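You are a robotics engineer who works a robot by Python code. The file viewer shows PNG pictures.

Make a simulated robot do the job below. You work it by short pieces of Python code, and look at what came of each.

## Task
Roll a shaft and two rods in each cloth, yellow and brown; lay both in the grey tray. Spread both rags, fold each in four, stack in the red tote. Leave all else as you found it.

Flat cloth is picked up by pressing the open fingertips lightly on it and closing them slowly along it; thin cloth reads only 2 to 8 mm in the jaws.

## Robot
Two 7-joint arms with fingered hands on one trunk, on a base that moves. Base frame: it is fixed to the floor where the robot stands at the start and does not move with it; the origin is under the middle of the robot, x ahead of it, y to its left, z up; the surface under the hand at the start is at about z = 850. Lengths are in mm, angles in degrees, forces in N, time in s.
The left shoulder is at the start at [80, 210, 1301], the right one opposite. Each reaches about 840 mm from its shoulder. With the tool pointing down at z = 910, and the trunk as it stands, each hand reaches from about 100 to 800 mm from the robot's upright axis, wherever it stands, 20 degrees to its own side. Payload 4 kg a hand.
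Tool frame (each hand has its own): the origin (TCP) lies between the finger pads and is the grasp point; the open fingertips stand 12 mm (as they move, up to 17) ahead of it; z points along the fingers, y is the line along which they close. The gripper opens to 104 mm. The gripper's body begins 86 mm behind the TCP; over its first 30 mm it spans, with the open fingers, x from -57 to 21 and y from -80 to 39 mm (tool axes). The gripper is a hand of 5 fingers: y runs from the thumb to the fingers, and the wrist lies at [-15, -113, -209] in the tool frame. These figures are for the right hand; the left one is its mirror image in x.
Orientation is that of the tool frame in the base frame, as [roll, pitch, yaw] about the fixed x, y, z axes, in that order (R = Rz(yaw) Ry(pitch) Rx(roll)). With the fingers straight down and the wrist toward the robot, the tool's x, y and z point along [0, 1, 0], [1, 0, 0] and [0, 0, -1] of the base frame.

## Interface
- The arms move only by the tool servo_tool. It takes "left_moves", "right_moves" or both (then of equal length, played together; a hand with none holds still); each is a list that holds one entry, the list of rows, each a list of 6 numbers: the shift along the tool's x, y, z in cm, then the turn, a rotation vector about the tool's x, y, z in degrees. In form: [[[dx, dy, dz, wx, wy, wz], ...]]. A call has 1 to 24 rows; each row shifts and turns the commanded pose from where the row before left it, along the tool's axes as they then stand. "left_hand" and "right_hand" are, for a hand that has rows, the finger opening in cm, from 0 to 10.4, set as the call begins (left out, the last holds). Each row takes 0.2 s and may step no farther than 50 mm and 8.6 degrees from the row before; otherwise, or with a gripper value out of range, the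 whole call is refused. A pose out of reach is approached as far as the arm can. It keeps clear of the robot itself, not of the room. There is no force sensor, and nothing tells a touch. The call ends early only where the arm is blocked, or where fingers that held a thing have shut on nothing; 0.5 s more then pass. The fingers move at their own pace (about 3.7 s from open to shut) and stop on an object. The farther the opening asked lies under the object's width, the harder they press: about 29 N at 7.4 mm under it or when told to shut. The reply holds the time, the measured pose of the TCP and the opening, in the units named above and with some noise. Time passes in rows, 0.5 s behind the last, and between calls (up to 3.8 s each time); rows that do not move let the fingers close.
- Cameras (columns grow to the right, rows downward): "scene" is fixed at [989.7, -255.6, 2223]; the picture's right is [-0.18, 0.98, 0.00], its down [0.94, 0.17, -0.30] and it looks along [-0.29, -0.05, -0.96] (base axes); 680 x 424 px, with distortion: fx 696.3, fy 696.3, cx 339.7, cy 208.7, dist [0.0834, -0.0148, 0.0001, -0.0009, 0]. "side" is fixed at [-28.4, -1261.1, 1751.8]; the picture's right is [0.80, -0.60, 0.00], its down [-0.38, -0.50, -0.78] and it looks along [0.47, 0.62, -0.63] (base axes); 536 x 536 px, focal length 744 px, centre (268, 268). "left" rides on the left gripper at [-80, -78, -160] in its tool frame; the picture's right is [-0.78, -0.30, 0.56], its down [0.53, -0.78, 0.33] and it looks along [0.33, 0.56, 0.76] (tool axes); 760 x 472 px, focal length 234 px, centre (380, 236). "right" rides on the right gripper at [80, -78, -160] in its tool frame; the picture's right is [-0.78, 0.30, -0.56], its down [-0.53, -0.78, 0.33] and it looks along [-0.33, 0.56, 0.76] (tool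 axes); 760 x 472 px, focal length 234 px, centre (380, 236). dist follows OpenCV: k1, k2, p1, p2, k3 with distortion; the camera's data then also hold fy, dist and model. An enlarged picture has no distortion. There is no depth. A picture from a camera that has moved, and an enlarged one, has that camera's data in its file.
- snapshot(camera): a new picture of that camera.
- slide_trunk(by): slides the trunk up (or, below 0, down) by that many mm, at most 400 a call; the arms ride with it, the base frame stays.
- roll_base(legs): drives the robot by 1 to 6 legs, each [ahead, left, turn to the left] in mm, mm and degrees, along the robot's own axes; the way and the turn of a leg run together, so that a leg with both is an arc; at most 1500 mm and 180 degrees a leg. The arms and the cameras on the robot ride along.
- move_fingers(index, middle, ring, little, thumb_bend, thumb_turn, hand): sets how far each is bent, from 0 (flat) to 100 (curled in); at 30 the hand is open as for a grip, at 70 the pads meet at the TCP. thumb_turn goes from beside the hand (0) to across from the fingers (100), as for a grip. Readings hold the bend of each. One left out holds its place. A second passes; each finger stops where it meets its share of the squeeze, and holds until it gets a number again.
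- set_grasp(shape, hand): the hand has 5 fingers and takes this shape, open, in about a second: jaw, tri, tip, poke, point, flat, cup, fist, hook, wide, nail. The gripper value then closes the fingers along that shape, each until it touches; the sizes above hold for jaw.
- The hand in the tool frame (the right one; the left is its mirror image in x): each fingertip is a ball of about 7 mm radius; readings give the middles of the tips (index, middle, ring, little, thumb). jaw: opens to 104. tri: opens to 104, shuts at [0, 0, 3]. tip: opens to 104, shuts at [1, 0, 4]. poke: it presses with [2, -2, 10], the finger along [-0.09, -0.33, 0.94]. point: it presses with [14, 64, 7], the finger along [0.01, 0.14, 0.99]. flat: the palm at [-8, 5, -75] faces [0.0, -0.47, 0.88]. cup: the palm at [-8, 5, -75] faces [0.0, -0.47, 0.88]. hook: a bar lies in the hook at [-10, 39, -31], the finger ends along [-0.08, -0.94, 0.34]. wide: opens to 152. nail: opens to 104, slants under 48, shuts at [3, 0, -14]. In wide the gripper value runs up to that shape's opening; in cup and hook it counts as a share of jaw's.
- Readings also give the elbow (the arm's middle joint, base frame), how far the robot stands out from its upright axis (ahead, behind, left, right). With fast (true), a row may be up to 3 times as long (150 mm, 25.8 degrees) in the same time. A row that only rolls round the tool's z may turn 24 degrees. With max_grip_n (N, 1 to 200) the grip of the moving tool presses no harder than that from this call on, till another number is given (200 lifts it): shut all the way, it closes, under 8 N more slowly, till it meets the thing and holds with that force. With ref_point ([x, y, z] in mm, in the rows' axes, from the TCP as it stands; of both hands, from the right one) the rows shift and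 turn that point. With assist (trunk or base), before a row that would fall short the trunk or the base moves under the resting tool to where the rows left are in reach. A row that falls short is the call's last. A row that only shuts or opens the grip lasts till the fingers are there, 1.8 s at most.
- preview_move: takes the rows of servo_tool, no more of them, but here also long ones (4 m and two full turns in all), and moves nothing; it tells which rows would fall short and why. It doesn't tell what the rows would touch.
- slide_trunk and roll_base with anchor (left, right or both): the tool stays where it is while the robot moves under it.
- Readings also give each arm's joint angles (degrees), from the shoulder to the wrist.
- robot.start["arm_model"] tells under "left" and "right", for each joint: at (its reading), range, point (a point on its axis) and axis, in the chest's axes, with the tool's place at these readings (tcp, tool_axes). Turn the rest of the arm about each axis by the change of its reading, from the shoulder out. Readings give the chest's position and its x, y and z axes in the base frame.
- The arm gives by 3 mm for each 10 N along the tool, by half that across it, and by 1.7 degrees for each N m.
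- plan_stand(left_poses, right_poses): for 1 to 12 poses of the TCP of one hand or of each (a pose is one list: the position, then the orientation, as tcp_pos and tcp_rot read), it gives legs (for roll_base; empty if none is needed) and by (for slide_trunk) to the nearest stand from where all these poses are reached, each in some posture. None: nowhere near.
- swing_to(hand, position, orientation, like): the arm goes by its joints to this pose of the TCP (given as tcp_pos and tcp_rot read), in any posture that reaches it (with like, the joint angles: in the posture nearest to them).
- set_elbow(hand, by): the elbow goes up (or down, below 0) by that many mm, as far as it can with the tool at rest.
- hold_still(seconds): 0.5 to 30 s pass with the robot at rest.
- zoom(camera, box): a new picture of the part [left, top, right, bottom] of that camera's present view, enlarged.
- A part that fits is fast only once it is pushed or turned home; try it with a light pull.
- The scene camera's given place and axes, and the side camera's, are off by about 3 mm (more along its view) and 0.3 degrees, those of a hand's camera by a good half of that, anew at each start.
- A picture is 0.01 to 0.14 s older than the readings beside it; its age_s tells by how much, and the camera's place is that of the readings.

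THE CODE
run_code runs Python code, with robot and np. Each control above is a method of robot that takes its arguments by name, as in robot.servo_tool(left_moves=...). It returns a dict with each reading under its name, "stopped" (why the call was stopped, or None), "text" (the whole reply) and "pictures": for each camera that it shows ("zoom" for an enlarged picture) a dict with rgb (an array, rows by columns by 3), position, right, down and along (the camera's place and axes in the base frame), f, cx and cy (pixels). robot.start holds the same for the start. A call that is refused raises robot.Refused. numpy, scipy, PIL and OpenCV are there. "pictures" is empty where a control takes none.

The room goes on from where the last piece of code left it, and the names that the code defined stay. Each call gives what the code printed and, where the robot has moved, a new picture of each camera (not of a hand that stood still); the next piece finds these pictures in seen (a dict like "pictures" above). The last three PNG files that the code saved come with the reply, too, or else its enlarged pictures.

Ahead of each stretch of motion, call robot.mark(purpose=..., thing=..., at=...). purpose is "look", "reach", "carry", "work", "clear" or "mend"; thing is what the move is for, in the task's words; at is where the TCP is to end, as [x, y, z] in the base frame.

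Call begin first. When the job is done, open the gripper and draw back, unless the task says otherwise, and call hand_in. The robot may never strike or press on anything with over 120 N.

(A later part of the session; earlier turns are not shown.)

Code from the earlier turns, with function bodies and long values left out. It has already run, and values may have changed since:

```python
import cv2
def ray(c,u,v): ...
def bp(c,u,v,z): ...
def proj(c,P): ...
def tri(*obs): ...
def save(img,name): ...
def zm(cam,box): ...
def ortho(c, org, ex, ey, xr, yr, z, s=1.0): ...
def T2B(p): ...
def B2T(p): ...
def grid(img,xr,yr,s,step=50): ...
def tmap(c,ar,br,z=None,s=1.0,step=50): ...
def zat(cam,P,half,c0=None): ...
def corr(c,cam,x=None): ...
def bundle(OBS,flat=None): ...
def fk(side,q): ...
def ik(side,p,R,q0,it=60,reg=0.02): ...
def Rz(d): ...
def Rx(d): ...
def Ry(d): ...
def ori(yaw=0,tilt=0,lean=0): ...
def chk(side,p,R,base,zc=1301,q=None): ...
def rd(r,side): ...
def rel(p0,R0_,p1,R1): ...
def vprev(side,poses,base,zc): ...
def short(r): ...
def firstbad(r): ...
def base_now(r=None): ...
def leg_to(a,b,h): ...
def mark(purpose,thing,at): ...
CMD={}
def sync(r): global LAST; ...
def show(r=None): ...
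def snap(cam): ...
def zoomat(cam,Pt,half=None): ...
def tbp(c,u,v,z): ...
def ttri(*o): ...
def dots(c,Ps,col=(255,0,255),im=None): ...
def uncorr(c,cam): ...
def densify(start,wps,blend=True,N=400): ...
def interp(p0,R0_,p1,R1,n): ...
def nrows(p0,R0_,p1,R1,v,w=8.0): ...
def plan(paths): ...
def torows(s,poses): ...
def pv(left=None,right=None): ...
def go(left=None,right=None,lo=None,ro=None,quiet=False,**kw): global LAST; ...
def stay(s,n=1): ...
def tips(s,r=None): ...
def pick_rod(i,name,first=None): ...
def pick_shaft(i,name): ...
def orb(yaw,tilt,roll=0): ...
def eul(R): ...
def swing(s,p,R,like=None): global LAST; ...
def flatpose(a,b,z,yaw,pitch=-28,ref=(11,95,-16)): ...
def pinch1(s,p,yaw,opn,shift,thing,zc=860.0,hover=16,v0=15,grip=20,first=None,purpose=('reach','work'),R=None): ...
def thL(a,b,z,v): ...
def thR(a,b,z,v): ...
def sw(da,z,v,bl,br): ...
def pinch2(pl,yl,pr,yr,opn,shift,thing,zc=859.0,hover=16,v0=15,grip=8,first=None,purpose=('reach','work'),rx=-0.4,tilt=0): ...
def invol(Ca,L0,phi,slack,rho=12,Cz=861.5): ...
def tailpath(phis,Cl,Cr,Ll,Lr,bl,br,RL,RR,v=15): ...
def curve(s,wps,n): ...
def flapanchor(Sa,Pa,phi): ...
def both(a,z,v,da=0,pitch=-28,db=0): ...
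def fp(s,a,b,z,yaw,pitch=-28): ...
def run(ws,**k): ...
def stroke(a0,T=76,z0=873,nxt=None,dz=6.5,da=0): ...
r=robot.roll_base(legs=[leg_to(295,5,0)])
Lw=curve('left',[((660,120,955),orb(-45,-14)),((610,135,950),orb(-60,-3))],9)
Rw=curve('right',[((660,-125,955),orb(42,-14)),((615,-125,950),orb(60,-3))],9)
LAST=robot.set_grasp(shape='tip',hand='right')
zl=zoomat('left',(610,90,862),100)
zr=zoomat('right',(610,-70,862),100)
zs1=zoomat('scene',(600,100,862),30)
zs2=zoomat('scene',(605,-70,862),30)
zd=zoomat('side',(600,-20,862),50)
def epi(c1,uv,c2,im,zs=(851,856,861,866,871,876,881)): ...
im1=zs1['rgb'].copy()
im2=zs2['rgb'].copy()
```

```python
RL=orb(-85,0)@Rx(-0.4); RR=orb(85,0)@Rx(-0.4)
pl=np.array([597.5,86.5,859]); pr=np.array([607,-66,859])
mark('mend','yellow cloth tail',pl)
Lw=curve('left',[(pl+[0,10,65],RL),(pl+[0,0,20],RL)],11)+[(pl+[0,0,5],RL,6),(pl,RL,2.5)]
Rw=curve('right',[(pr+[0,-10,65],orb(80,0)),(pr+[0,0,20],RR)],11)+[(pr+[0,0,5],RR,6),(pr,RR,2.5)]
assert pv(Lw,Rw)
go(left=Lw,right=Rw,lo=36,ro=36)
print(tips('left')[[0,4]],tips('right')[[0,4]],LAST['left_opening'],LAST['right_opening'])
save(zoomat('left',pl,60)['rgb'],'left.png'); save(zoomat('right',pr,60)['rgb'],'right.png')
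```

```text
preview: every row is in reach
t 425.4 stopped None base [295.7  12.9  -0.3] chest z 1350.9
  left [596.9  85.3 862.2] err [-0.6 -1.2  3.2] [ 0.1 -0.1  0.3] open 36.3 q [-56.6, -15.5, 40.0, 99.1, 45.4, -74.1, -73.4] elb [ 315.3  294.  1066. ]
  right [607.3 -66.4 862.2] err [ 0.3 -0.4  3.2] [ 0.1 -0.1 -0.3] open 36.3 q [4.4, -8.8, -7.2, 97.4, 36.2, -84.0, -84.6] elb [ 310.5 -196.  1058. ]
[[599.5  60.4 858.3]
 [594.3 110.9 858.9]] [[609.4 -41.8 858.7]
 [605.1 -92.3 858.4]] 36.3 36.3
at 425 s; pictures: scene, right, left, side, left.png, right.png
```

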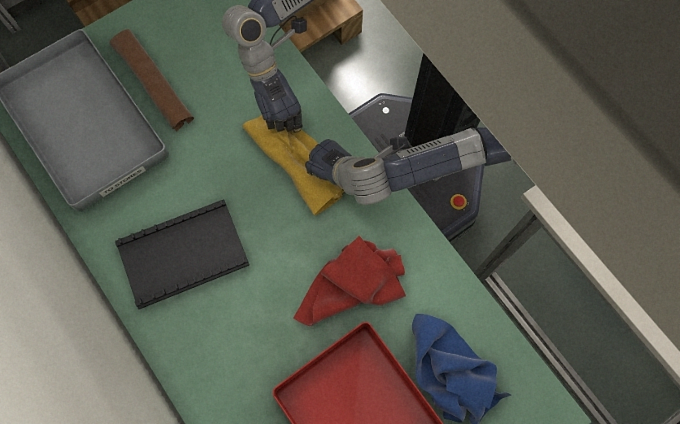

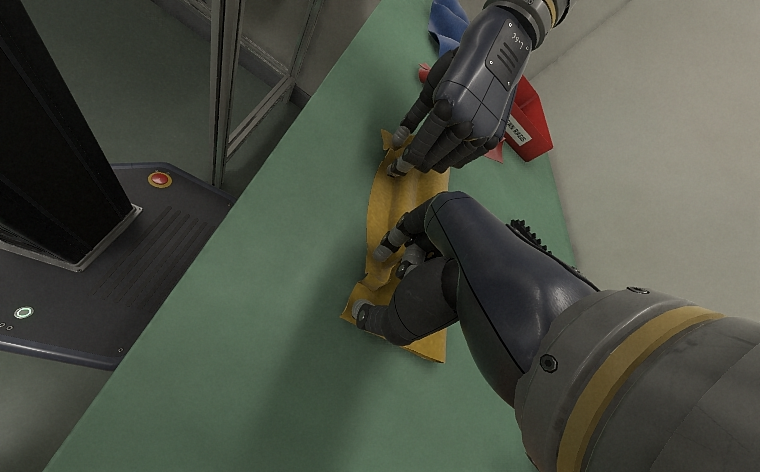

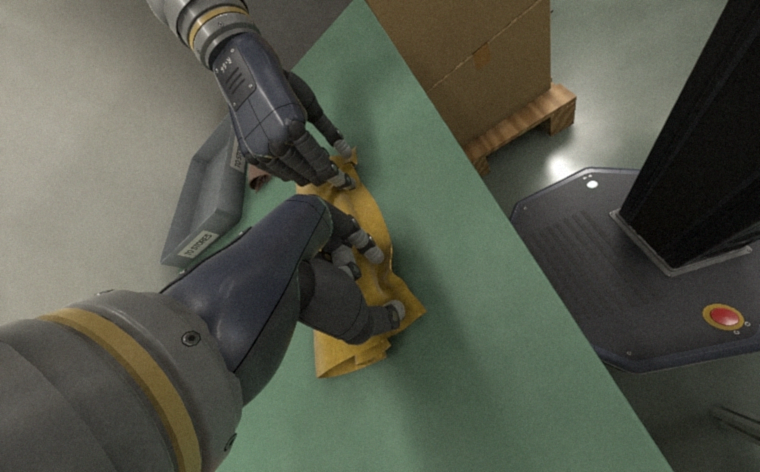

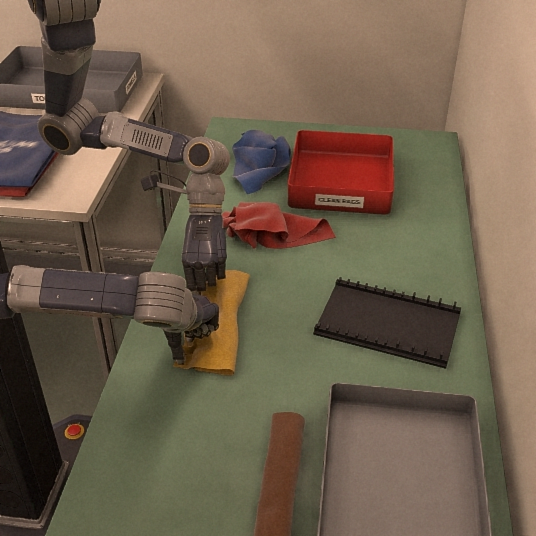

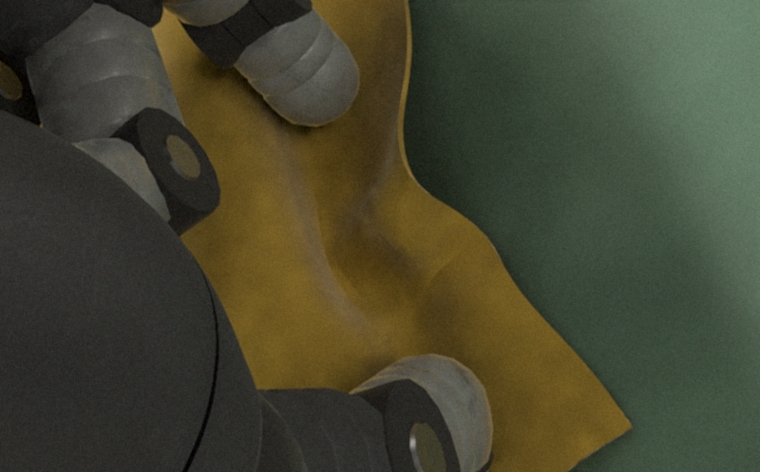

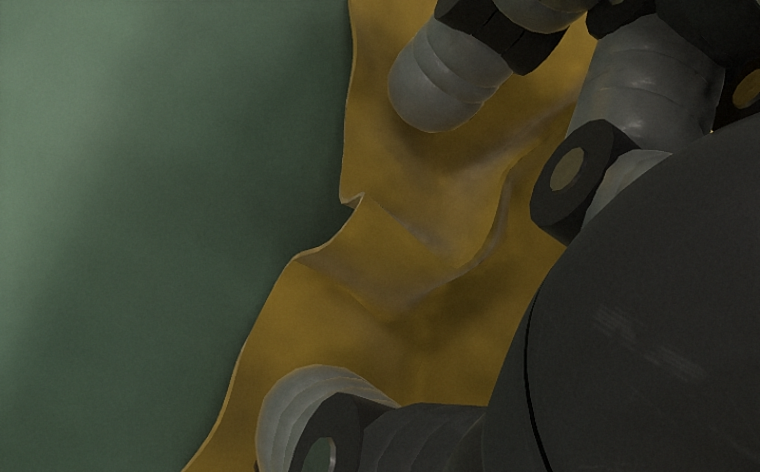

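```python
pl2=pl+Rz(-85)@np.array([4,0,1.2]); pr2=pr+Rz(85)@np.array([4,0,1.2])
go(left=[(pl2,RL,-7),(pl2,RL,-1)],right=[(pr2,RR,-7),(pr2,RR,-1)],lo=0,ro=0,max_grip_n=8,quiet=True)
print(tips('left')[[0,4]],tips('right')[[0,4]])
Lw=[(pl2+[0,0,8],RL,5)];Rw=[(pr2+[0,0,8],RR,5)]
for ph in (175,160,140,120,100,85,65,45,25,10):
    g=np.interp(ph,[90,165],[14,0]); t=np.interp(ph,[10,175],[14,0]); sl=np.interp(ph,[10,60,90,175],[7,6,4,8])
    a,z=invol(664-g,116+g,ph,sl,rho=11); Lw.append(((a,pl2[1]+1,z+3),Ry(t)@RL,16))
    a,z=invol(676-g,120+g,ph,sl,rho=11); Rw.append(((a,pr2[1]-1,z+3),Ry(t)@RR,16))
for l,r_ in zip(Lw,Rw): print(np.round(l[0],1),np.round(r_[0],1))
assert pv(Lw,Rw)
mark('mend','yellow cloth tail',Lw[-1][0])
go(left=Lw[:6],right=Rw[:6])
save(zoomat('left',(640,60,900),170)['rgb'],'left.png'); save(zoomat('right',(650,-40,900),170)['rgb'],'right.png')
```

```text
[[595.9  80.6 859.8]
 [598.3  89.4 859.3]] [[607.3 -58.2 857.6]
 [606.9 -71.6 859.2]]
[597.8  82.5 868.2] [607.3 -62.  868.2]
[590.8  83.5 885.9] [598.9 -63.  886.3]
[592.7  83.5 905.8] [600.9 -63.  907.2]
[599.4  83.5 933.1] [608.4 -63.  935.7]
[617.2  83.5 957.1] [627.2 -63.  960.6]
[644.6  83.5 973.3] [655.9 -63.  977.2]
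[670.5  83.5 976.5] [682.8 -63.  980.5]
[707.2  83.5 965.2] [720.9 -63.  968.9]
[739.1  83.5 942.1] [754.  -63.  944.9]
[762.   83.5 908.6] [777.7 -63.  910.3]
[771.2  83.5 878.7] [787.1 -63.  879.4]
preview: every row is in reach
t 432.7 stopped None base [295.7  12.9  -0.3] chest z 1351.4
  left [645.1  81.9 973.5] err [ 0.5 -1.6  0.2] [-0.  -0.2  0.1] open 0.0 q [-50.3, 12.0, 52.0, 103.8, 29.9, -110.9, -72.7] elb [ 397.7  171.9 1055. ]
  right [655.9 -64.2 978.5] err [ 0.1 -1.2  1.3] [ 0.1 -0.3  0.2] open 0.0 q [3.3, 10.7, -7.9, 101.8, 40.9, -106.6, -64.7] elb [ 413.  -203.8 1053. ]
at 433 s; pictures: scene, right, left, side, left.png, right.png
```

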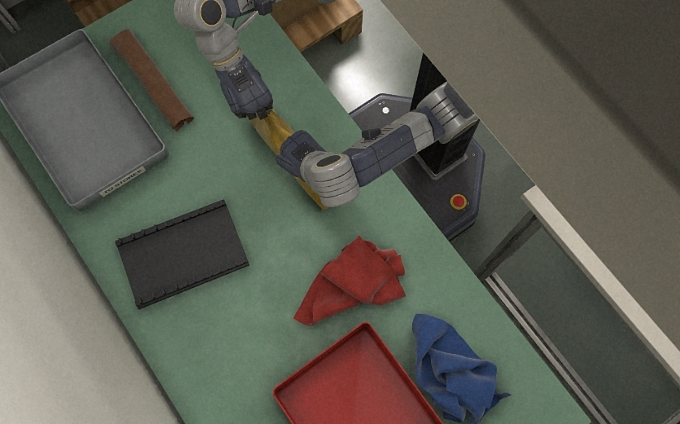

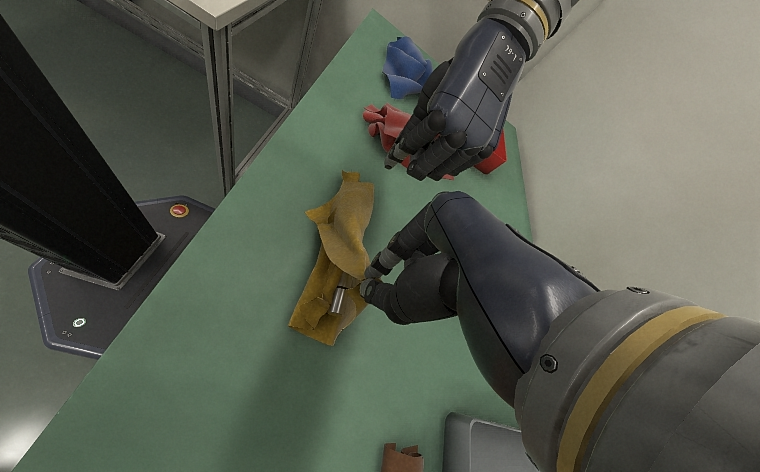

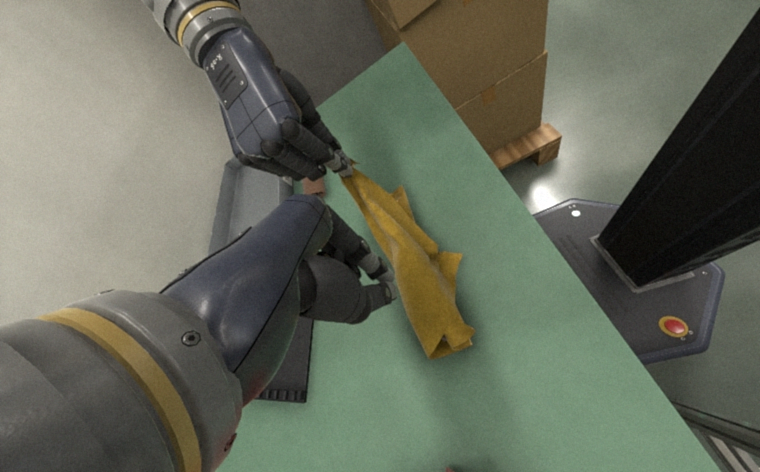

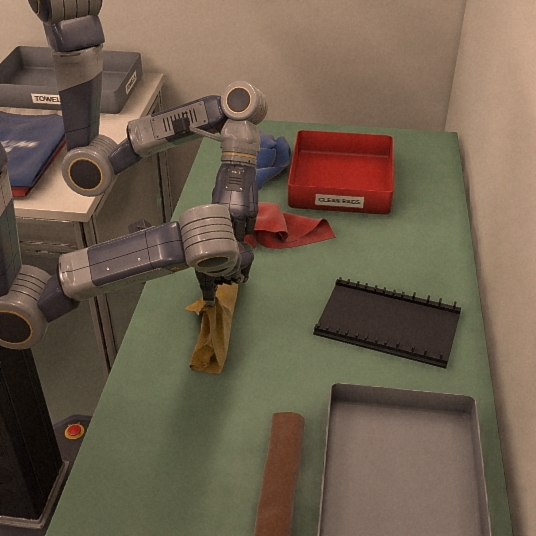

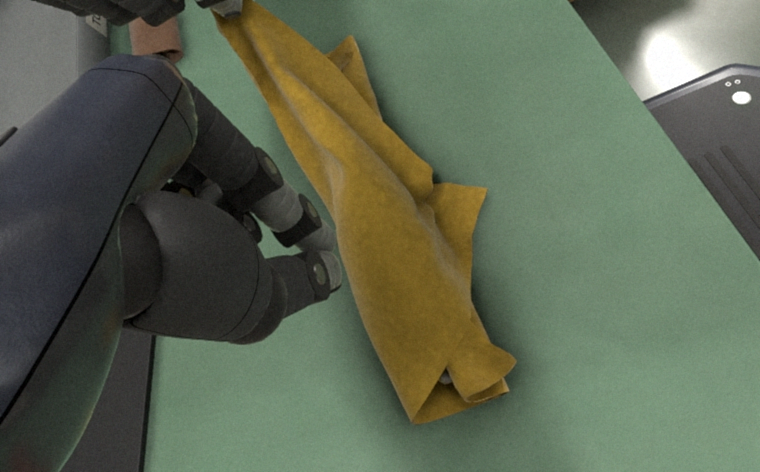

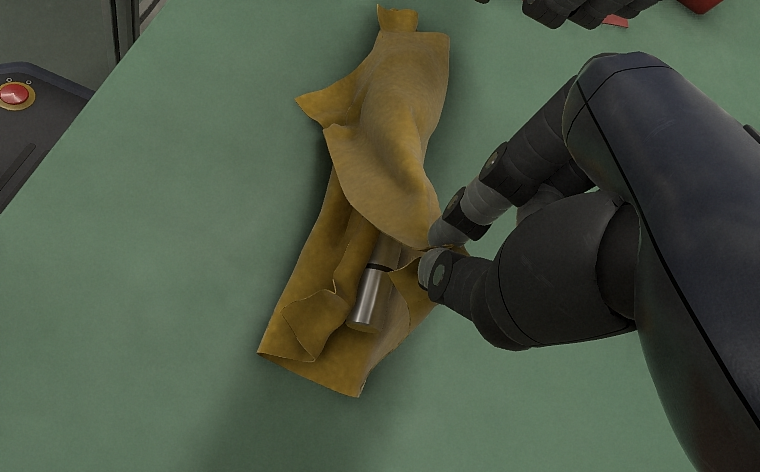

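```python
mark('mend','yellow cloth tail',Rw[-1][0])
go(right=Rw[6:])
save(zoomat('left',(680,60,870),190)['rgb'],'left.png'); save(zoomat('right',(690,0,870),190)['rgb'],'right.png')
save(tmap(zoomat('scene',(690,10,860),110),(570,850),(-140,170),858,3,20),'map.png')
```

```text
t 436.6 stopped None base [295.7  12.9  -0.3] chest z 1351.4
  left [645.5  81.9 973.2] err [ 1.  -1.6 -0.1] [-0.  -0.2  0.2] open 0.0 q [-50.4, 11.9, 52.0, 103.9, 30.0, -110.8, -72.6] elb [ 397.   172.7 1055. ]
  right [787.  -63.7 879.6] err [-0.  -0.7  0.2] [ 0.1 -0.1  0.1] open 0.0 q [1.0, 36.8, -7.7, 46.3, 42.6, -89.7, -78.6] elb [ 540.3 -204.1 1099. ]
at 438 s; pictures: scene, right, side, left.png, right.png, map.png
```

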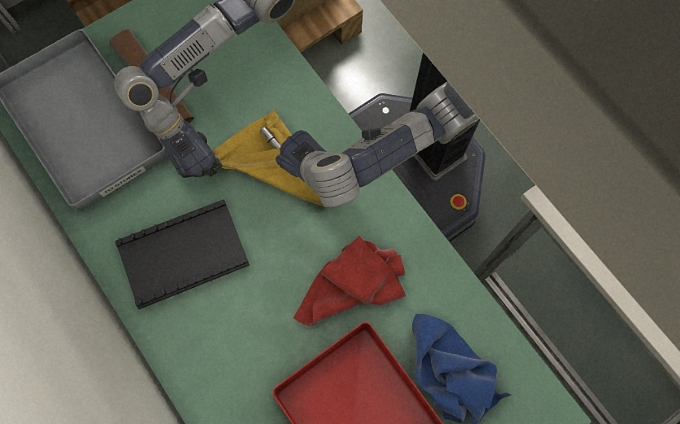

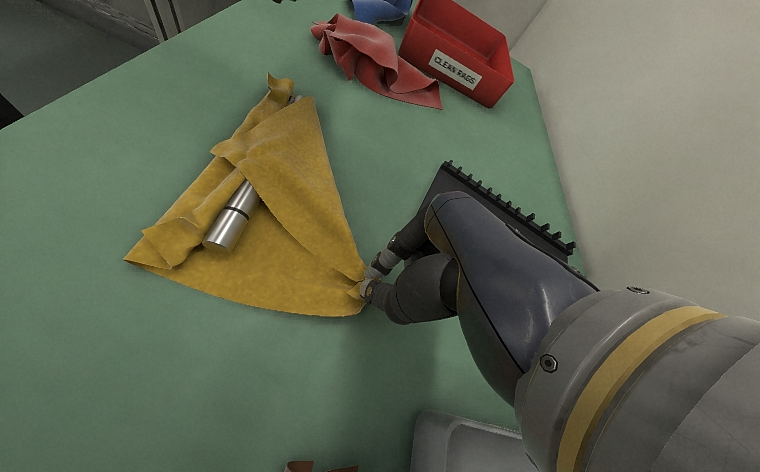

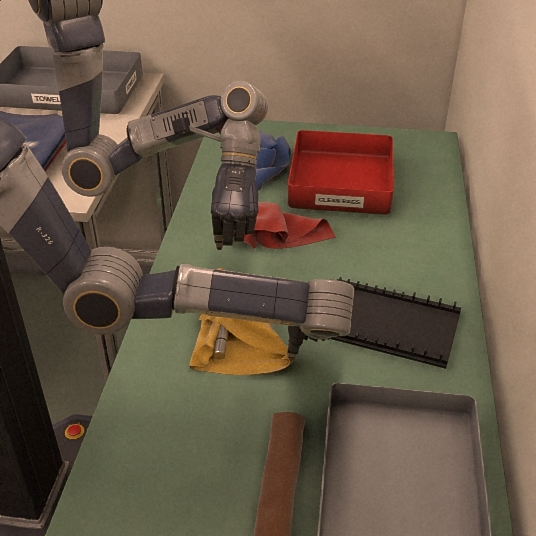

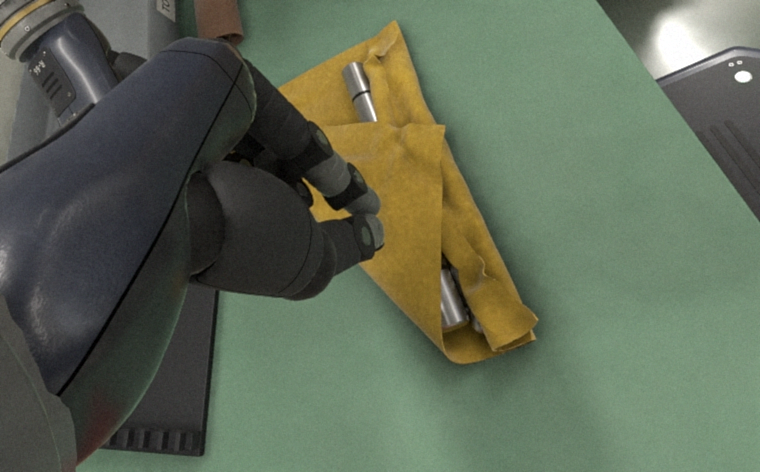

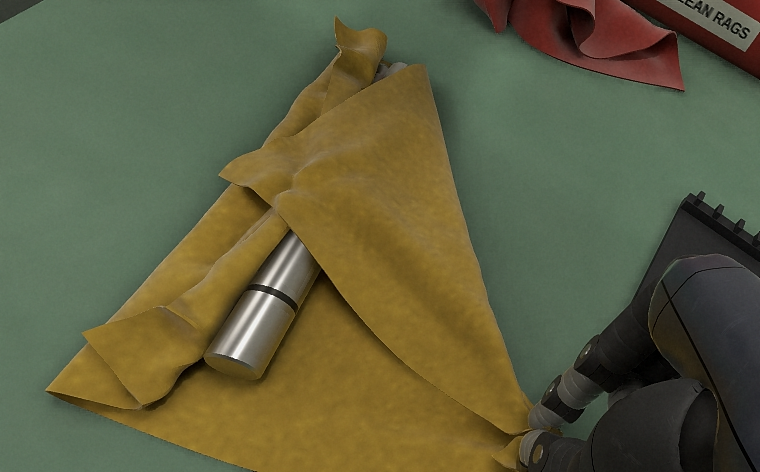

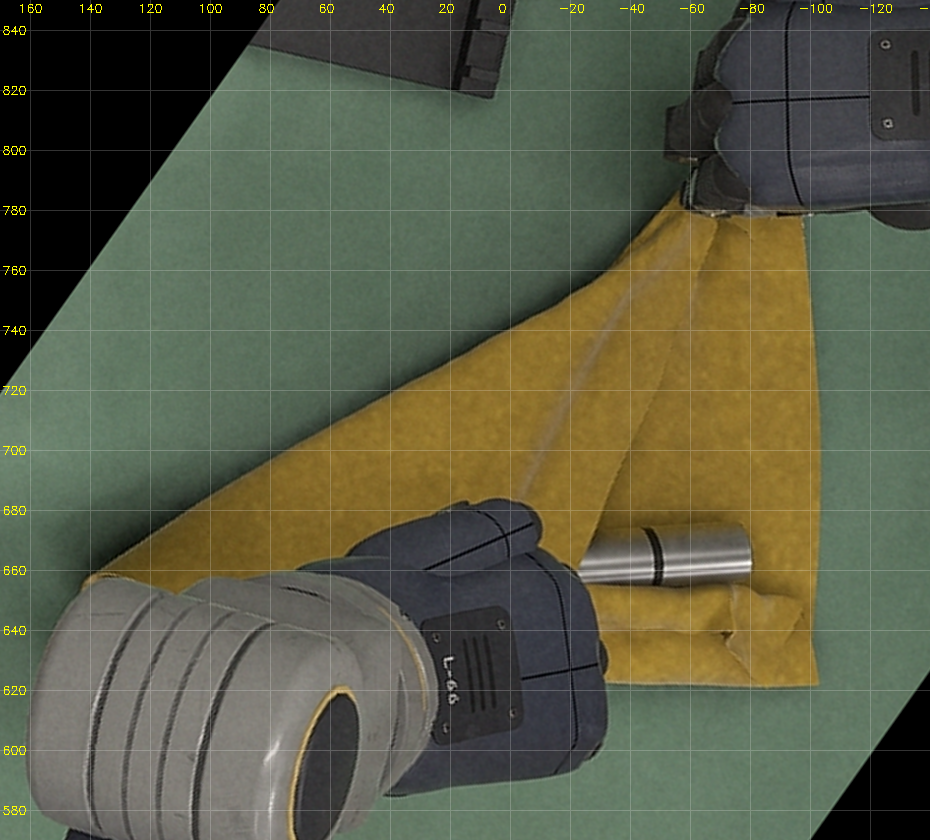

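```python
zl=zoomat('left',(680,60,870),190); zr=zoomat('right',(690,0,870),190)
print('corner',ttri((zl,445,125),(zr,219,175)))
print('shaft right end',ttri((zl,353,70),(zr,235,366)), tbp(zl,353,70,861), tbp(zl,457,322,861))
save(tmap(zl,(590,720),(-110,160),872,3.5,10),'left.png'); save(tmap(zr,(590,720),(-110,160),872,3.5,10),'right.png'); save(tmap(zl,(590,720),(-110,160),861,3.5,10),'left2.png')
```

```text
corner (array([616.8,   2.7, 862. ]), array([0.7, 0.7]))
shaft right end (array([668.2, -76.3, 862.3]), array([0.4, 0.4])) [669.  -77.1 861. ] [652.  119.6 861. ]
at 440 s; pictures: left.png, right.png, left2.png
```

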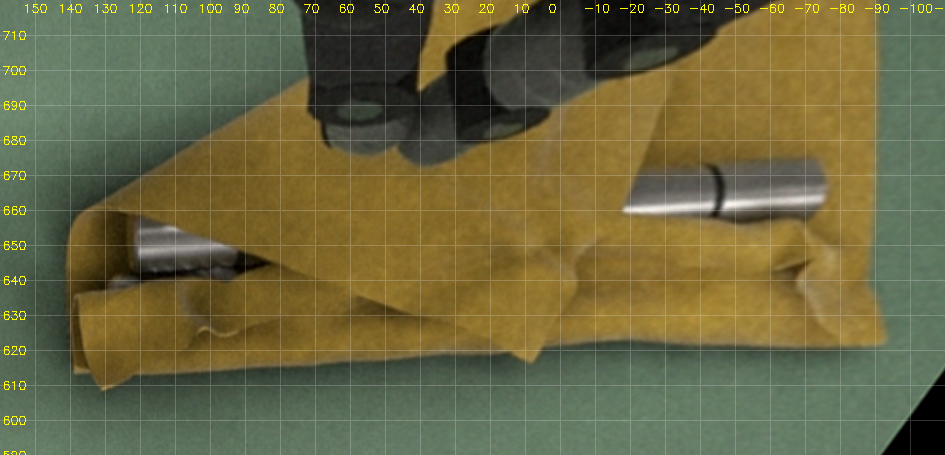

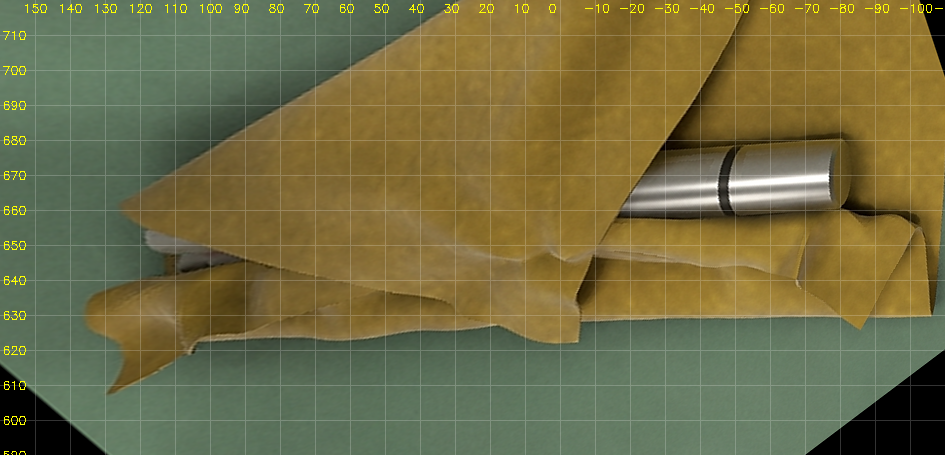

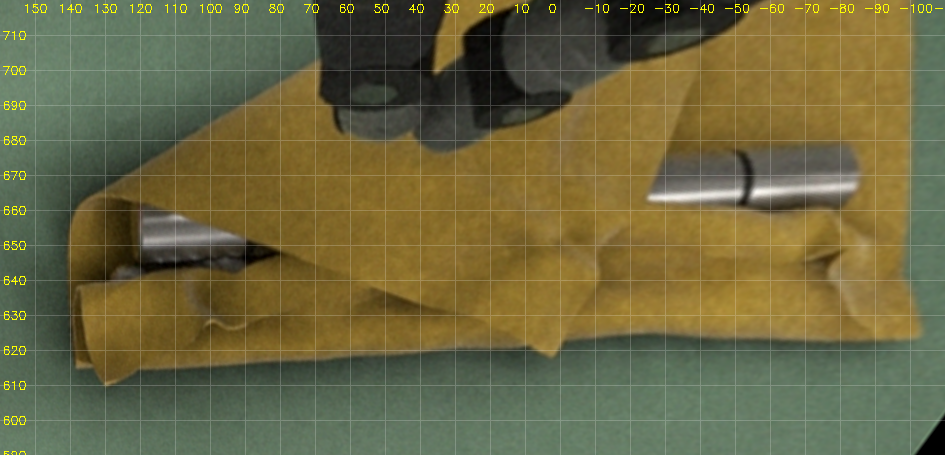

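```python
RL=orb(-86,0)@Rx(-0.4); pl=np.array([658.5,30.5,881])
mark('mend','yellow cloth tail',pl)
Lw=curve('left',[(pl+[-3,8,60],RL),(pl+[0,0,14],RL)],9)+[(pl+[0,0,4],RL,5),(pl,RL,2)]
assert pv(Lw)
go(left=Lw,lo=42); print(tips('left')[[0,4]])
save(zoomat('left',pl,70)['rgb'],'left0.png')
pl2=pl+Rz(-86)@np.array([3,0,0.3])
go(left=[(pl2,RL,-8),(pl2,RL,-1)],lo=0,max_grip_n=8); print(tips('left')[[0,4]])
save(zoomat('left',pl,60)['rgb'],'left.png'); save(zoomat('right',pl,60)['rgb'],'right.png')
```

```text
preview: every row is in reach
t 443.0 stopped None base [295.7  12.9  -0.3] chest z 1351.4
  left [658.5  28.9 882.4] err [ 0.  -1.6  1.4] [-0.1  0.2  0.2] open 42.0 q [-58.0, 4.8, 46.4, 90.6, 32.6, -83.6, -74.9] elb [ 372.   204.1 1051. ]
  right [786.8 -64.  879.9] err [-0.3 -1.   0.5] [ 0.  -0.1  0.1] open 0.0 q [1.0, 36.8, -7.7, 46.4, 42.6, -89.6, -78.6] elb [ 540.3 -204.1 1099. ]
[[659.9   1.2 878.3]
 [656.   57.6 878.5]]
t 446.9 stopped None base [295.7  12.9  -0.3] chest z 1351.4
  left [659.   26.3 882.5] err [ 0.3 -1.2  1.2] [-0.   0.2  0.2] open 0.0 q [-58.1, 5.1, 46.1, 90.4, 32.2, -83.4, -74.6] elb [ 372.   202.7 1051. ]
  right [786.8 -63.9 879.9] err [-0.3 -0.9  0.5] [ 0.  -0.1  0.1] open 0.0 q [1.0, 36.8, -7.7, 46.3, 42.6, -89.6, -78.6] elb [ 541.  -204.9 1099. ]
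[[652.9  27.7 879.4]
 [662.7  35.9 879.4]]
at 447 s; pictures: scene, left, side, left0.png, left.png, right.png
```

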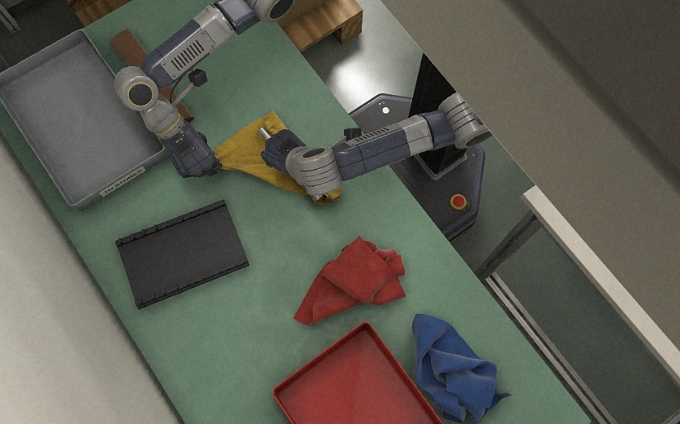

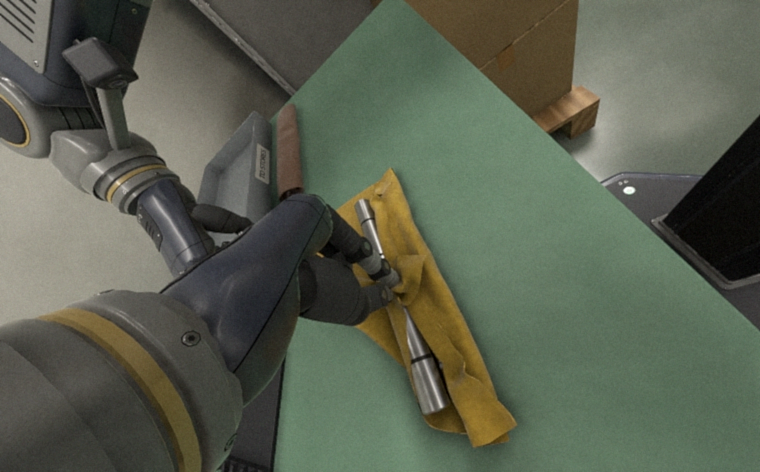

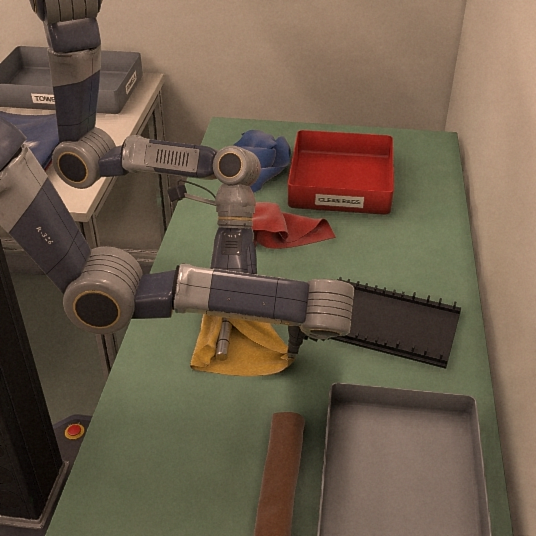

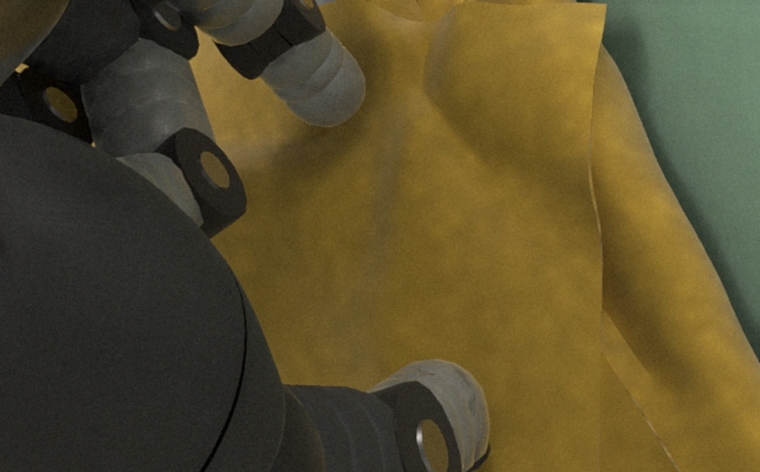

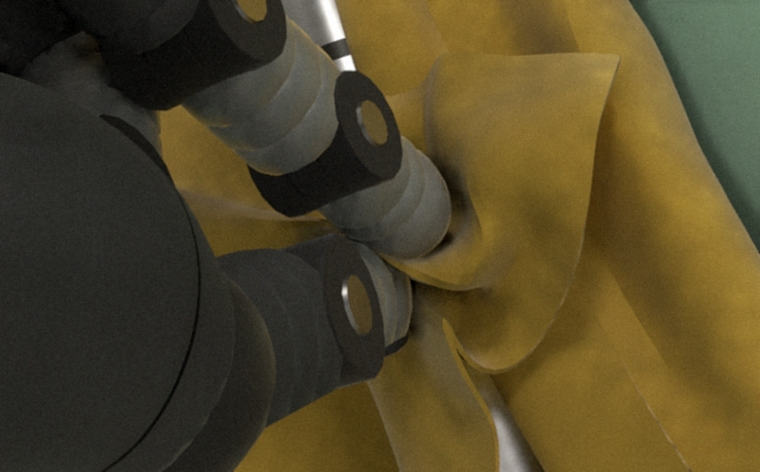

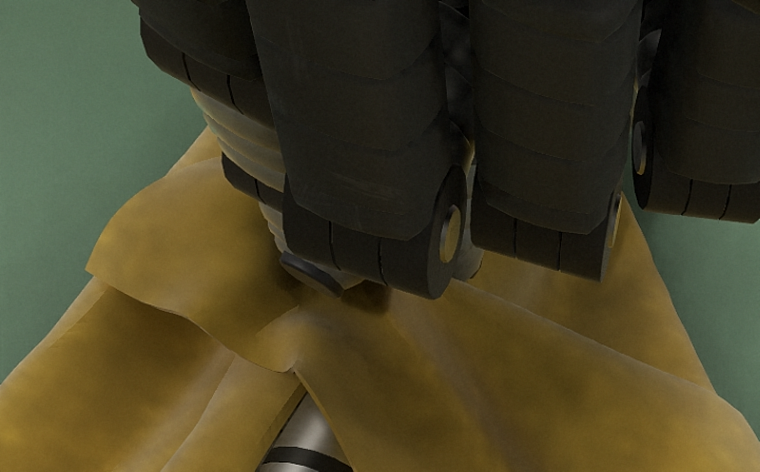

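```python
mark('mend','yellow cloth tail',(728,115,875))
Lw=[(pl2+[0,0,10],RL,5)]+curve('left',[((665,35,915),RL),((690,70,935),orb(-72,3)),((722,108,905),orb(-55,6)),((732,120,878),orb(-48,8))],14)[2:]
assert pv(Lw)
go(left=Lw)
save(zoomat('left',(720,80,865),170)['rgb'],'left.png'); save(zoomat('right',(700,50,865),190)['rgb'],'right.png')
```

```text
preview: every row is in reach
t 450.2 stopped None base [295.7  12.9  -0.3] chest z 1351.1
  left [733.3 116.4 879. ] err [ 1.3 -3.6  1. ] [-0.3  0.2 -0.1] open 0.0 q [-49.0, 12.9, 56.8, 86.8, 18.8, -80.5, -55.4] elb [ 401.9  167.6 1056. ]
  right [786.6 -62.5 880.1] err [-0.5  0.5  0.7] [ 0.2 -0.2  0.2] open 0.0 q [0.9, 36.7, -7.7, 46.6, 42.7, -89.6, -78.5] elb [ 540.3 -204.1 1099. ]
at 450 s; pictures: scene, left, side, left.png, right.png
```

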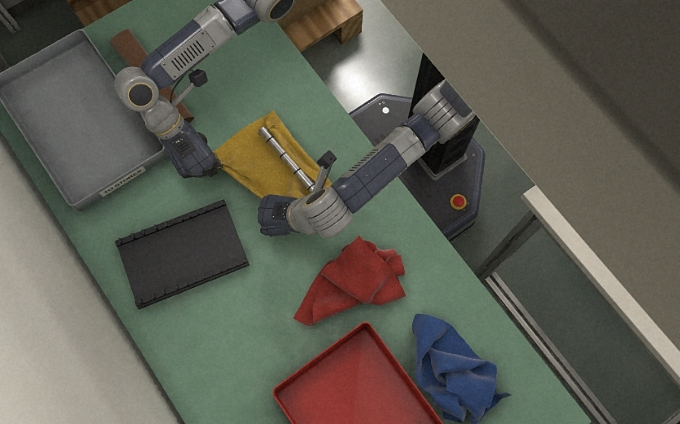

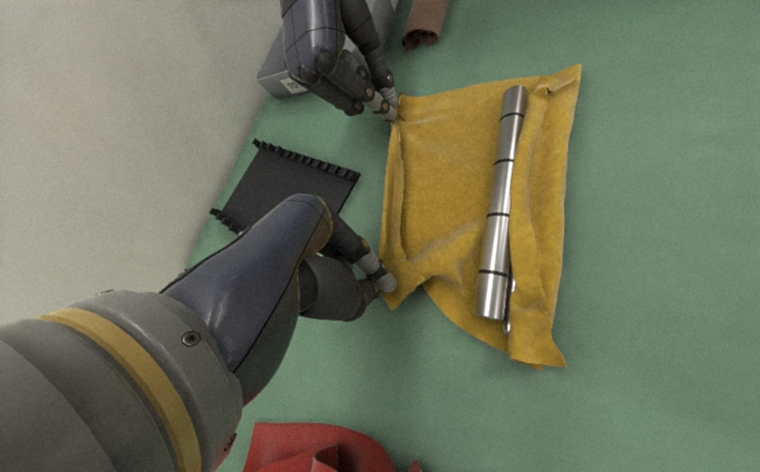

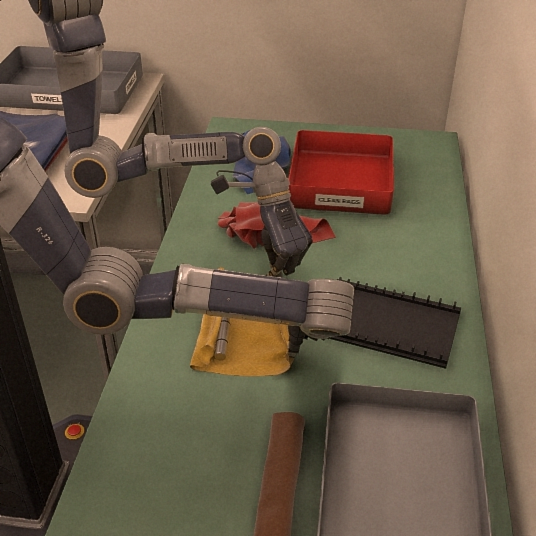

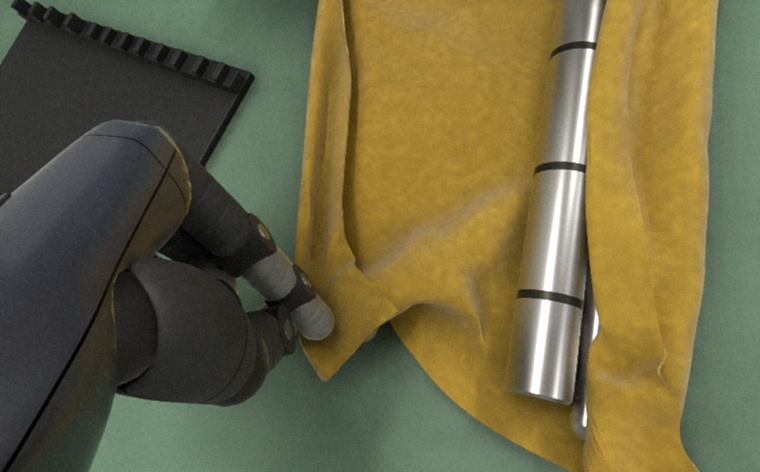

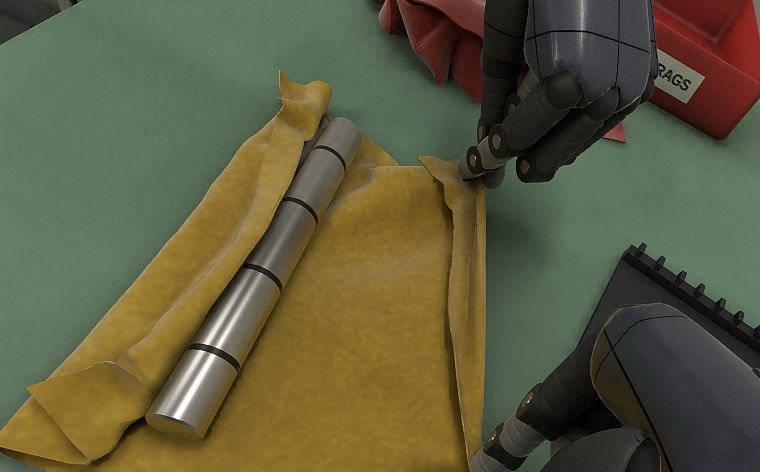

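```python
RL=orb(-68,12); RR=CMD['right'][1]
Lw=[((752,115,878),orb(-58,10),-3),((772,115,870),RL,-3)]; Rw=[((788,-63,876),RR,-3),((791,-63,870),RR,-3)]
Lw2=[((778,120,865),RL,-3),((790,126,863.3),RL,-3),((812,132,863.3),RL,-4),((815,134,880),RL,-2),((790,125,920),orb(-75,5),-3)]
Rw2=[((796,-67,865),RR,-3),((806,-73,863),RR,-3),((826,-77,863),RR,-4),((828,-78,880),RR,-2),((800,-78,920),orb(80,5),-3)]
assert pv(Lw+Lw2,Rw+Rw2)
mark('mend','yellow cloth tail',Lw2[2][0])
go(left=Lw,right=Rw)
save(zoomat('left',(740,80,865),170)['rgb'],'left0.png')
go(left=Lw2,right=Rw2,lo=32,ro=32)
save(zoomat('left',(720,60,865),220)['rgb'],'left.png'); save(zoomat('right',(700,0,865),220)['rgb'],'right.png')
```

```text
preview: every row is in reach
t 451.8 stopped None base [295.7  12.9  -0.3] chest z 1351.2
  left [772.3 113.5 869.2] err [ 0.3 -1.5 -0.8] [0.1 0.2 0. ] open 0.0 q [-28.9, 31.5, 51.2, 63.6, 9.4, -91.4, -80.7] elb [ 497.6  136.6 1089. ]
  right [791.2 -63.7 870.3] err [ 0.2 -0.7  0.3] [ 0.1 -0.2  0.1] open 0.0 q [0.8, 37.8, -7.7, 43.1, 42.7, -87.9, -80.1] elb [ 544.6 -204.1 1102. ]
t 455.8 stopped None base [295.7  12.9  -0.3] chest z 1351.2
  left [790.6 123.3 919.9] err [ 0.6 -1.7 -0.1] [0.1 0.1 0.1] open 31.2 q [-27.5, 34.0, 49.7, 70.2, 10.4, -98.5, -87.7] elb [ 510.3  135.  1096. ]
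  right [800.8 -79.3 920.2] err [ 0.8 -1.3  0.2] [0.3 0.  0.2] open 33.3 q [3.6, 31.1, -7.3, 64.1, 40.3, -90.3, -74.1] elb [ 514.  -210.1 1084. ]
at 456 s; pictures: scene, right, left, side, left0.png, left.png, right.png
```

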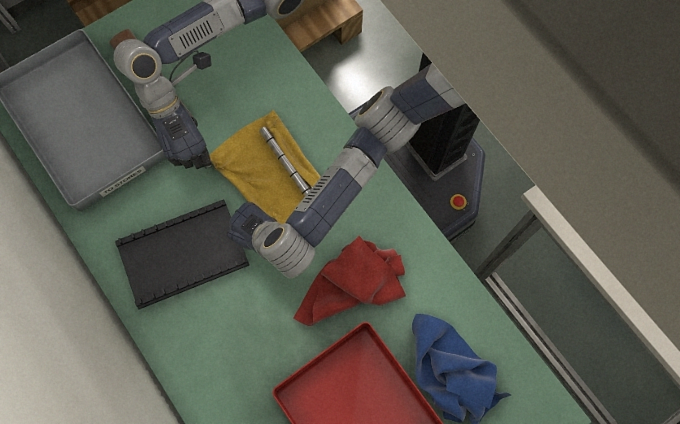

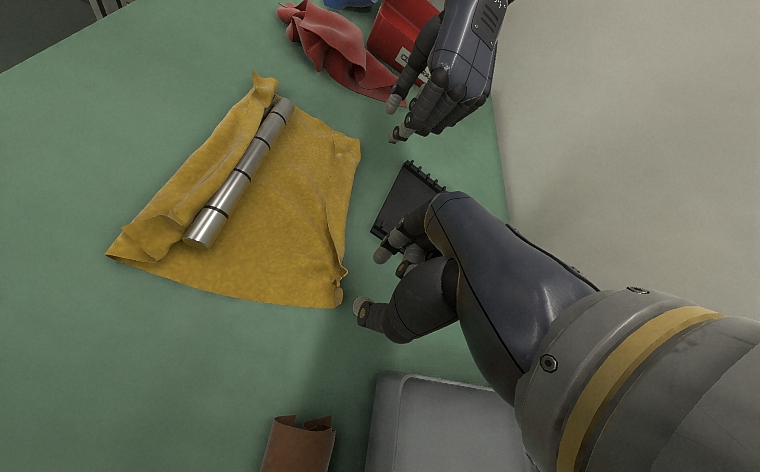

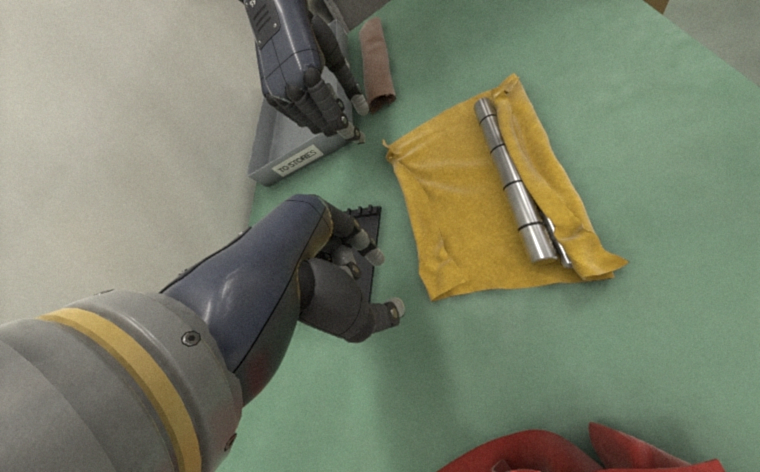

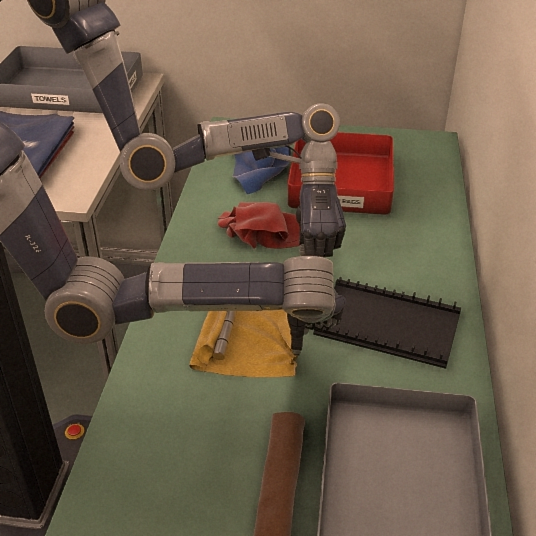

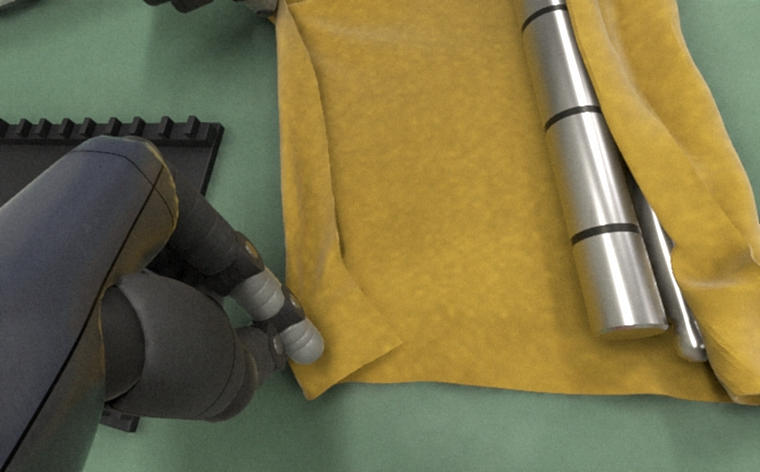

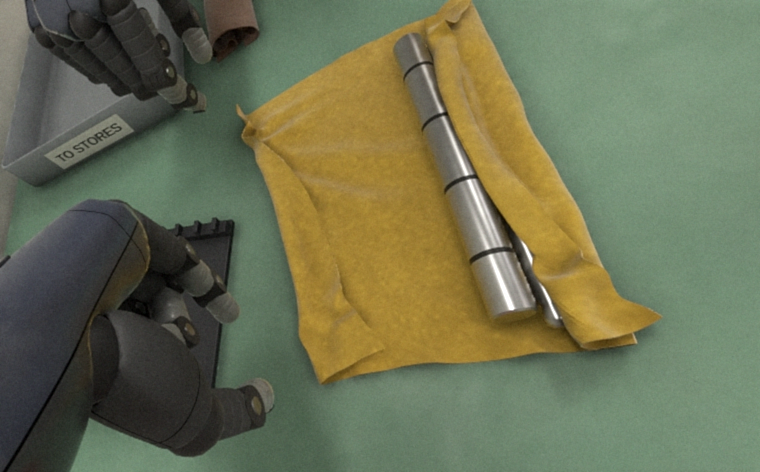

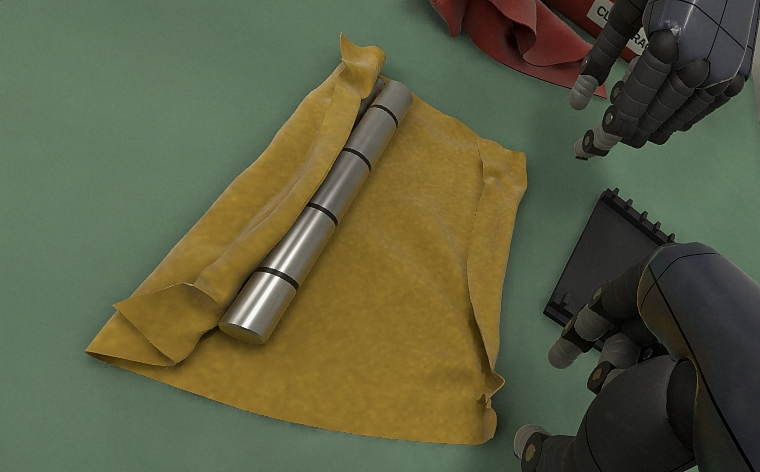

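```python
save(tmap(zoomat('left',(720,30,865),240),(590,840),(-130,170),855,3,10),'left.png'); save(tmap(zoomat('right',(700,0,865),230),(590,840),(-130,170),855,3,10),'right.png')
save(tmap(zoomat('scene',(700,10,860),110),(590,840),(-130,170),858,3,10),'map.png')
```

```text
at 456 s; pictures: left.png, right.png, map.png
```

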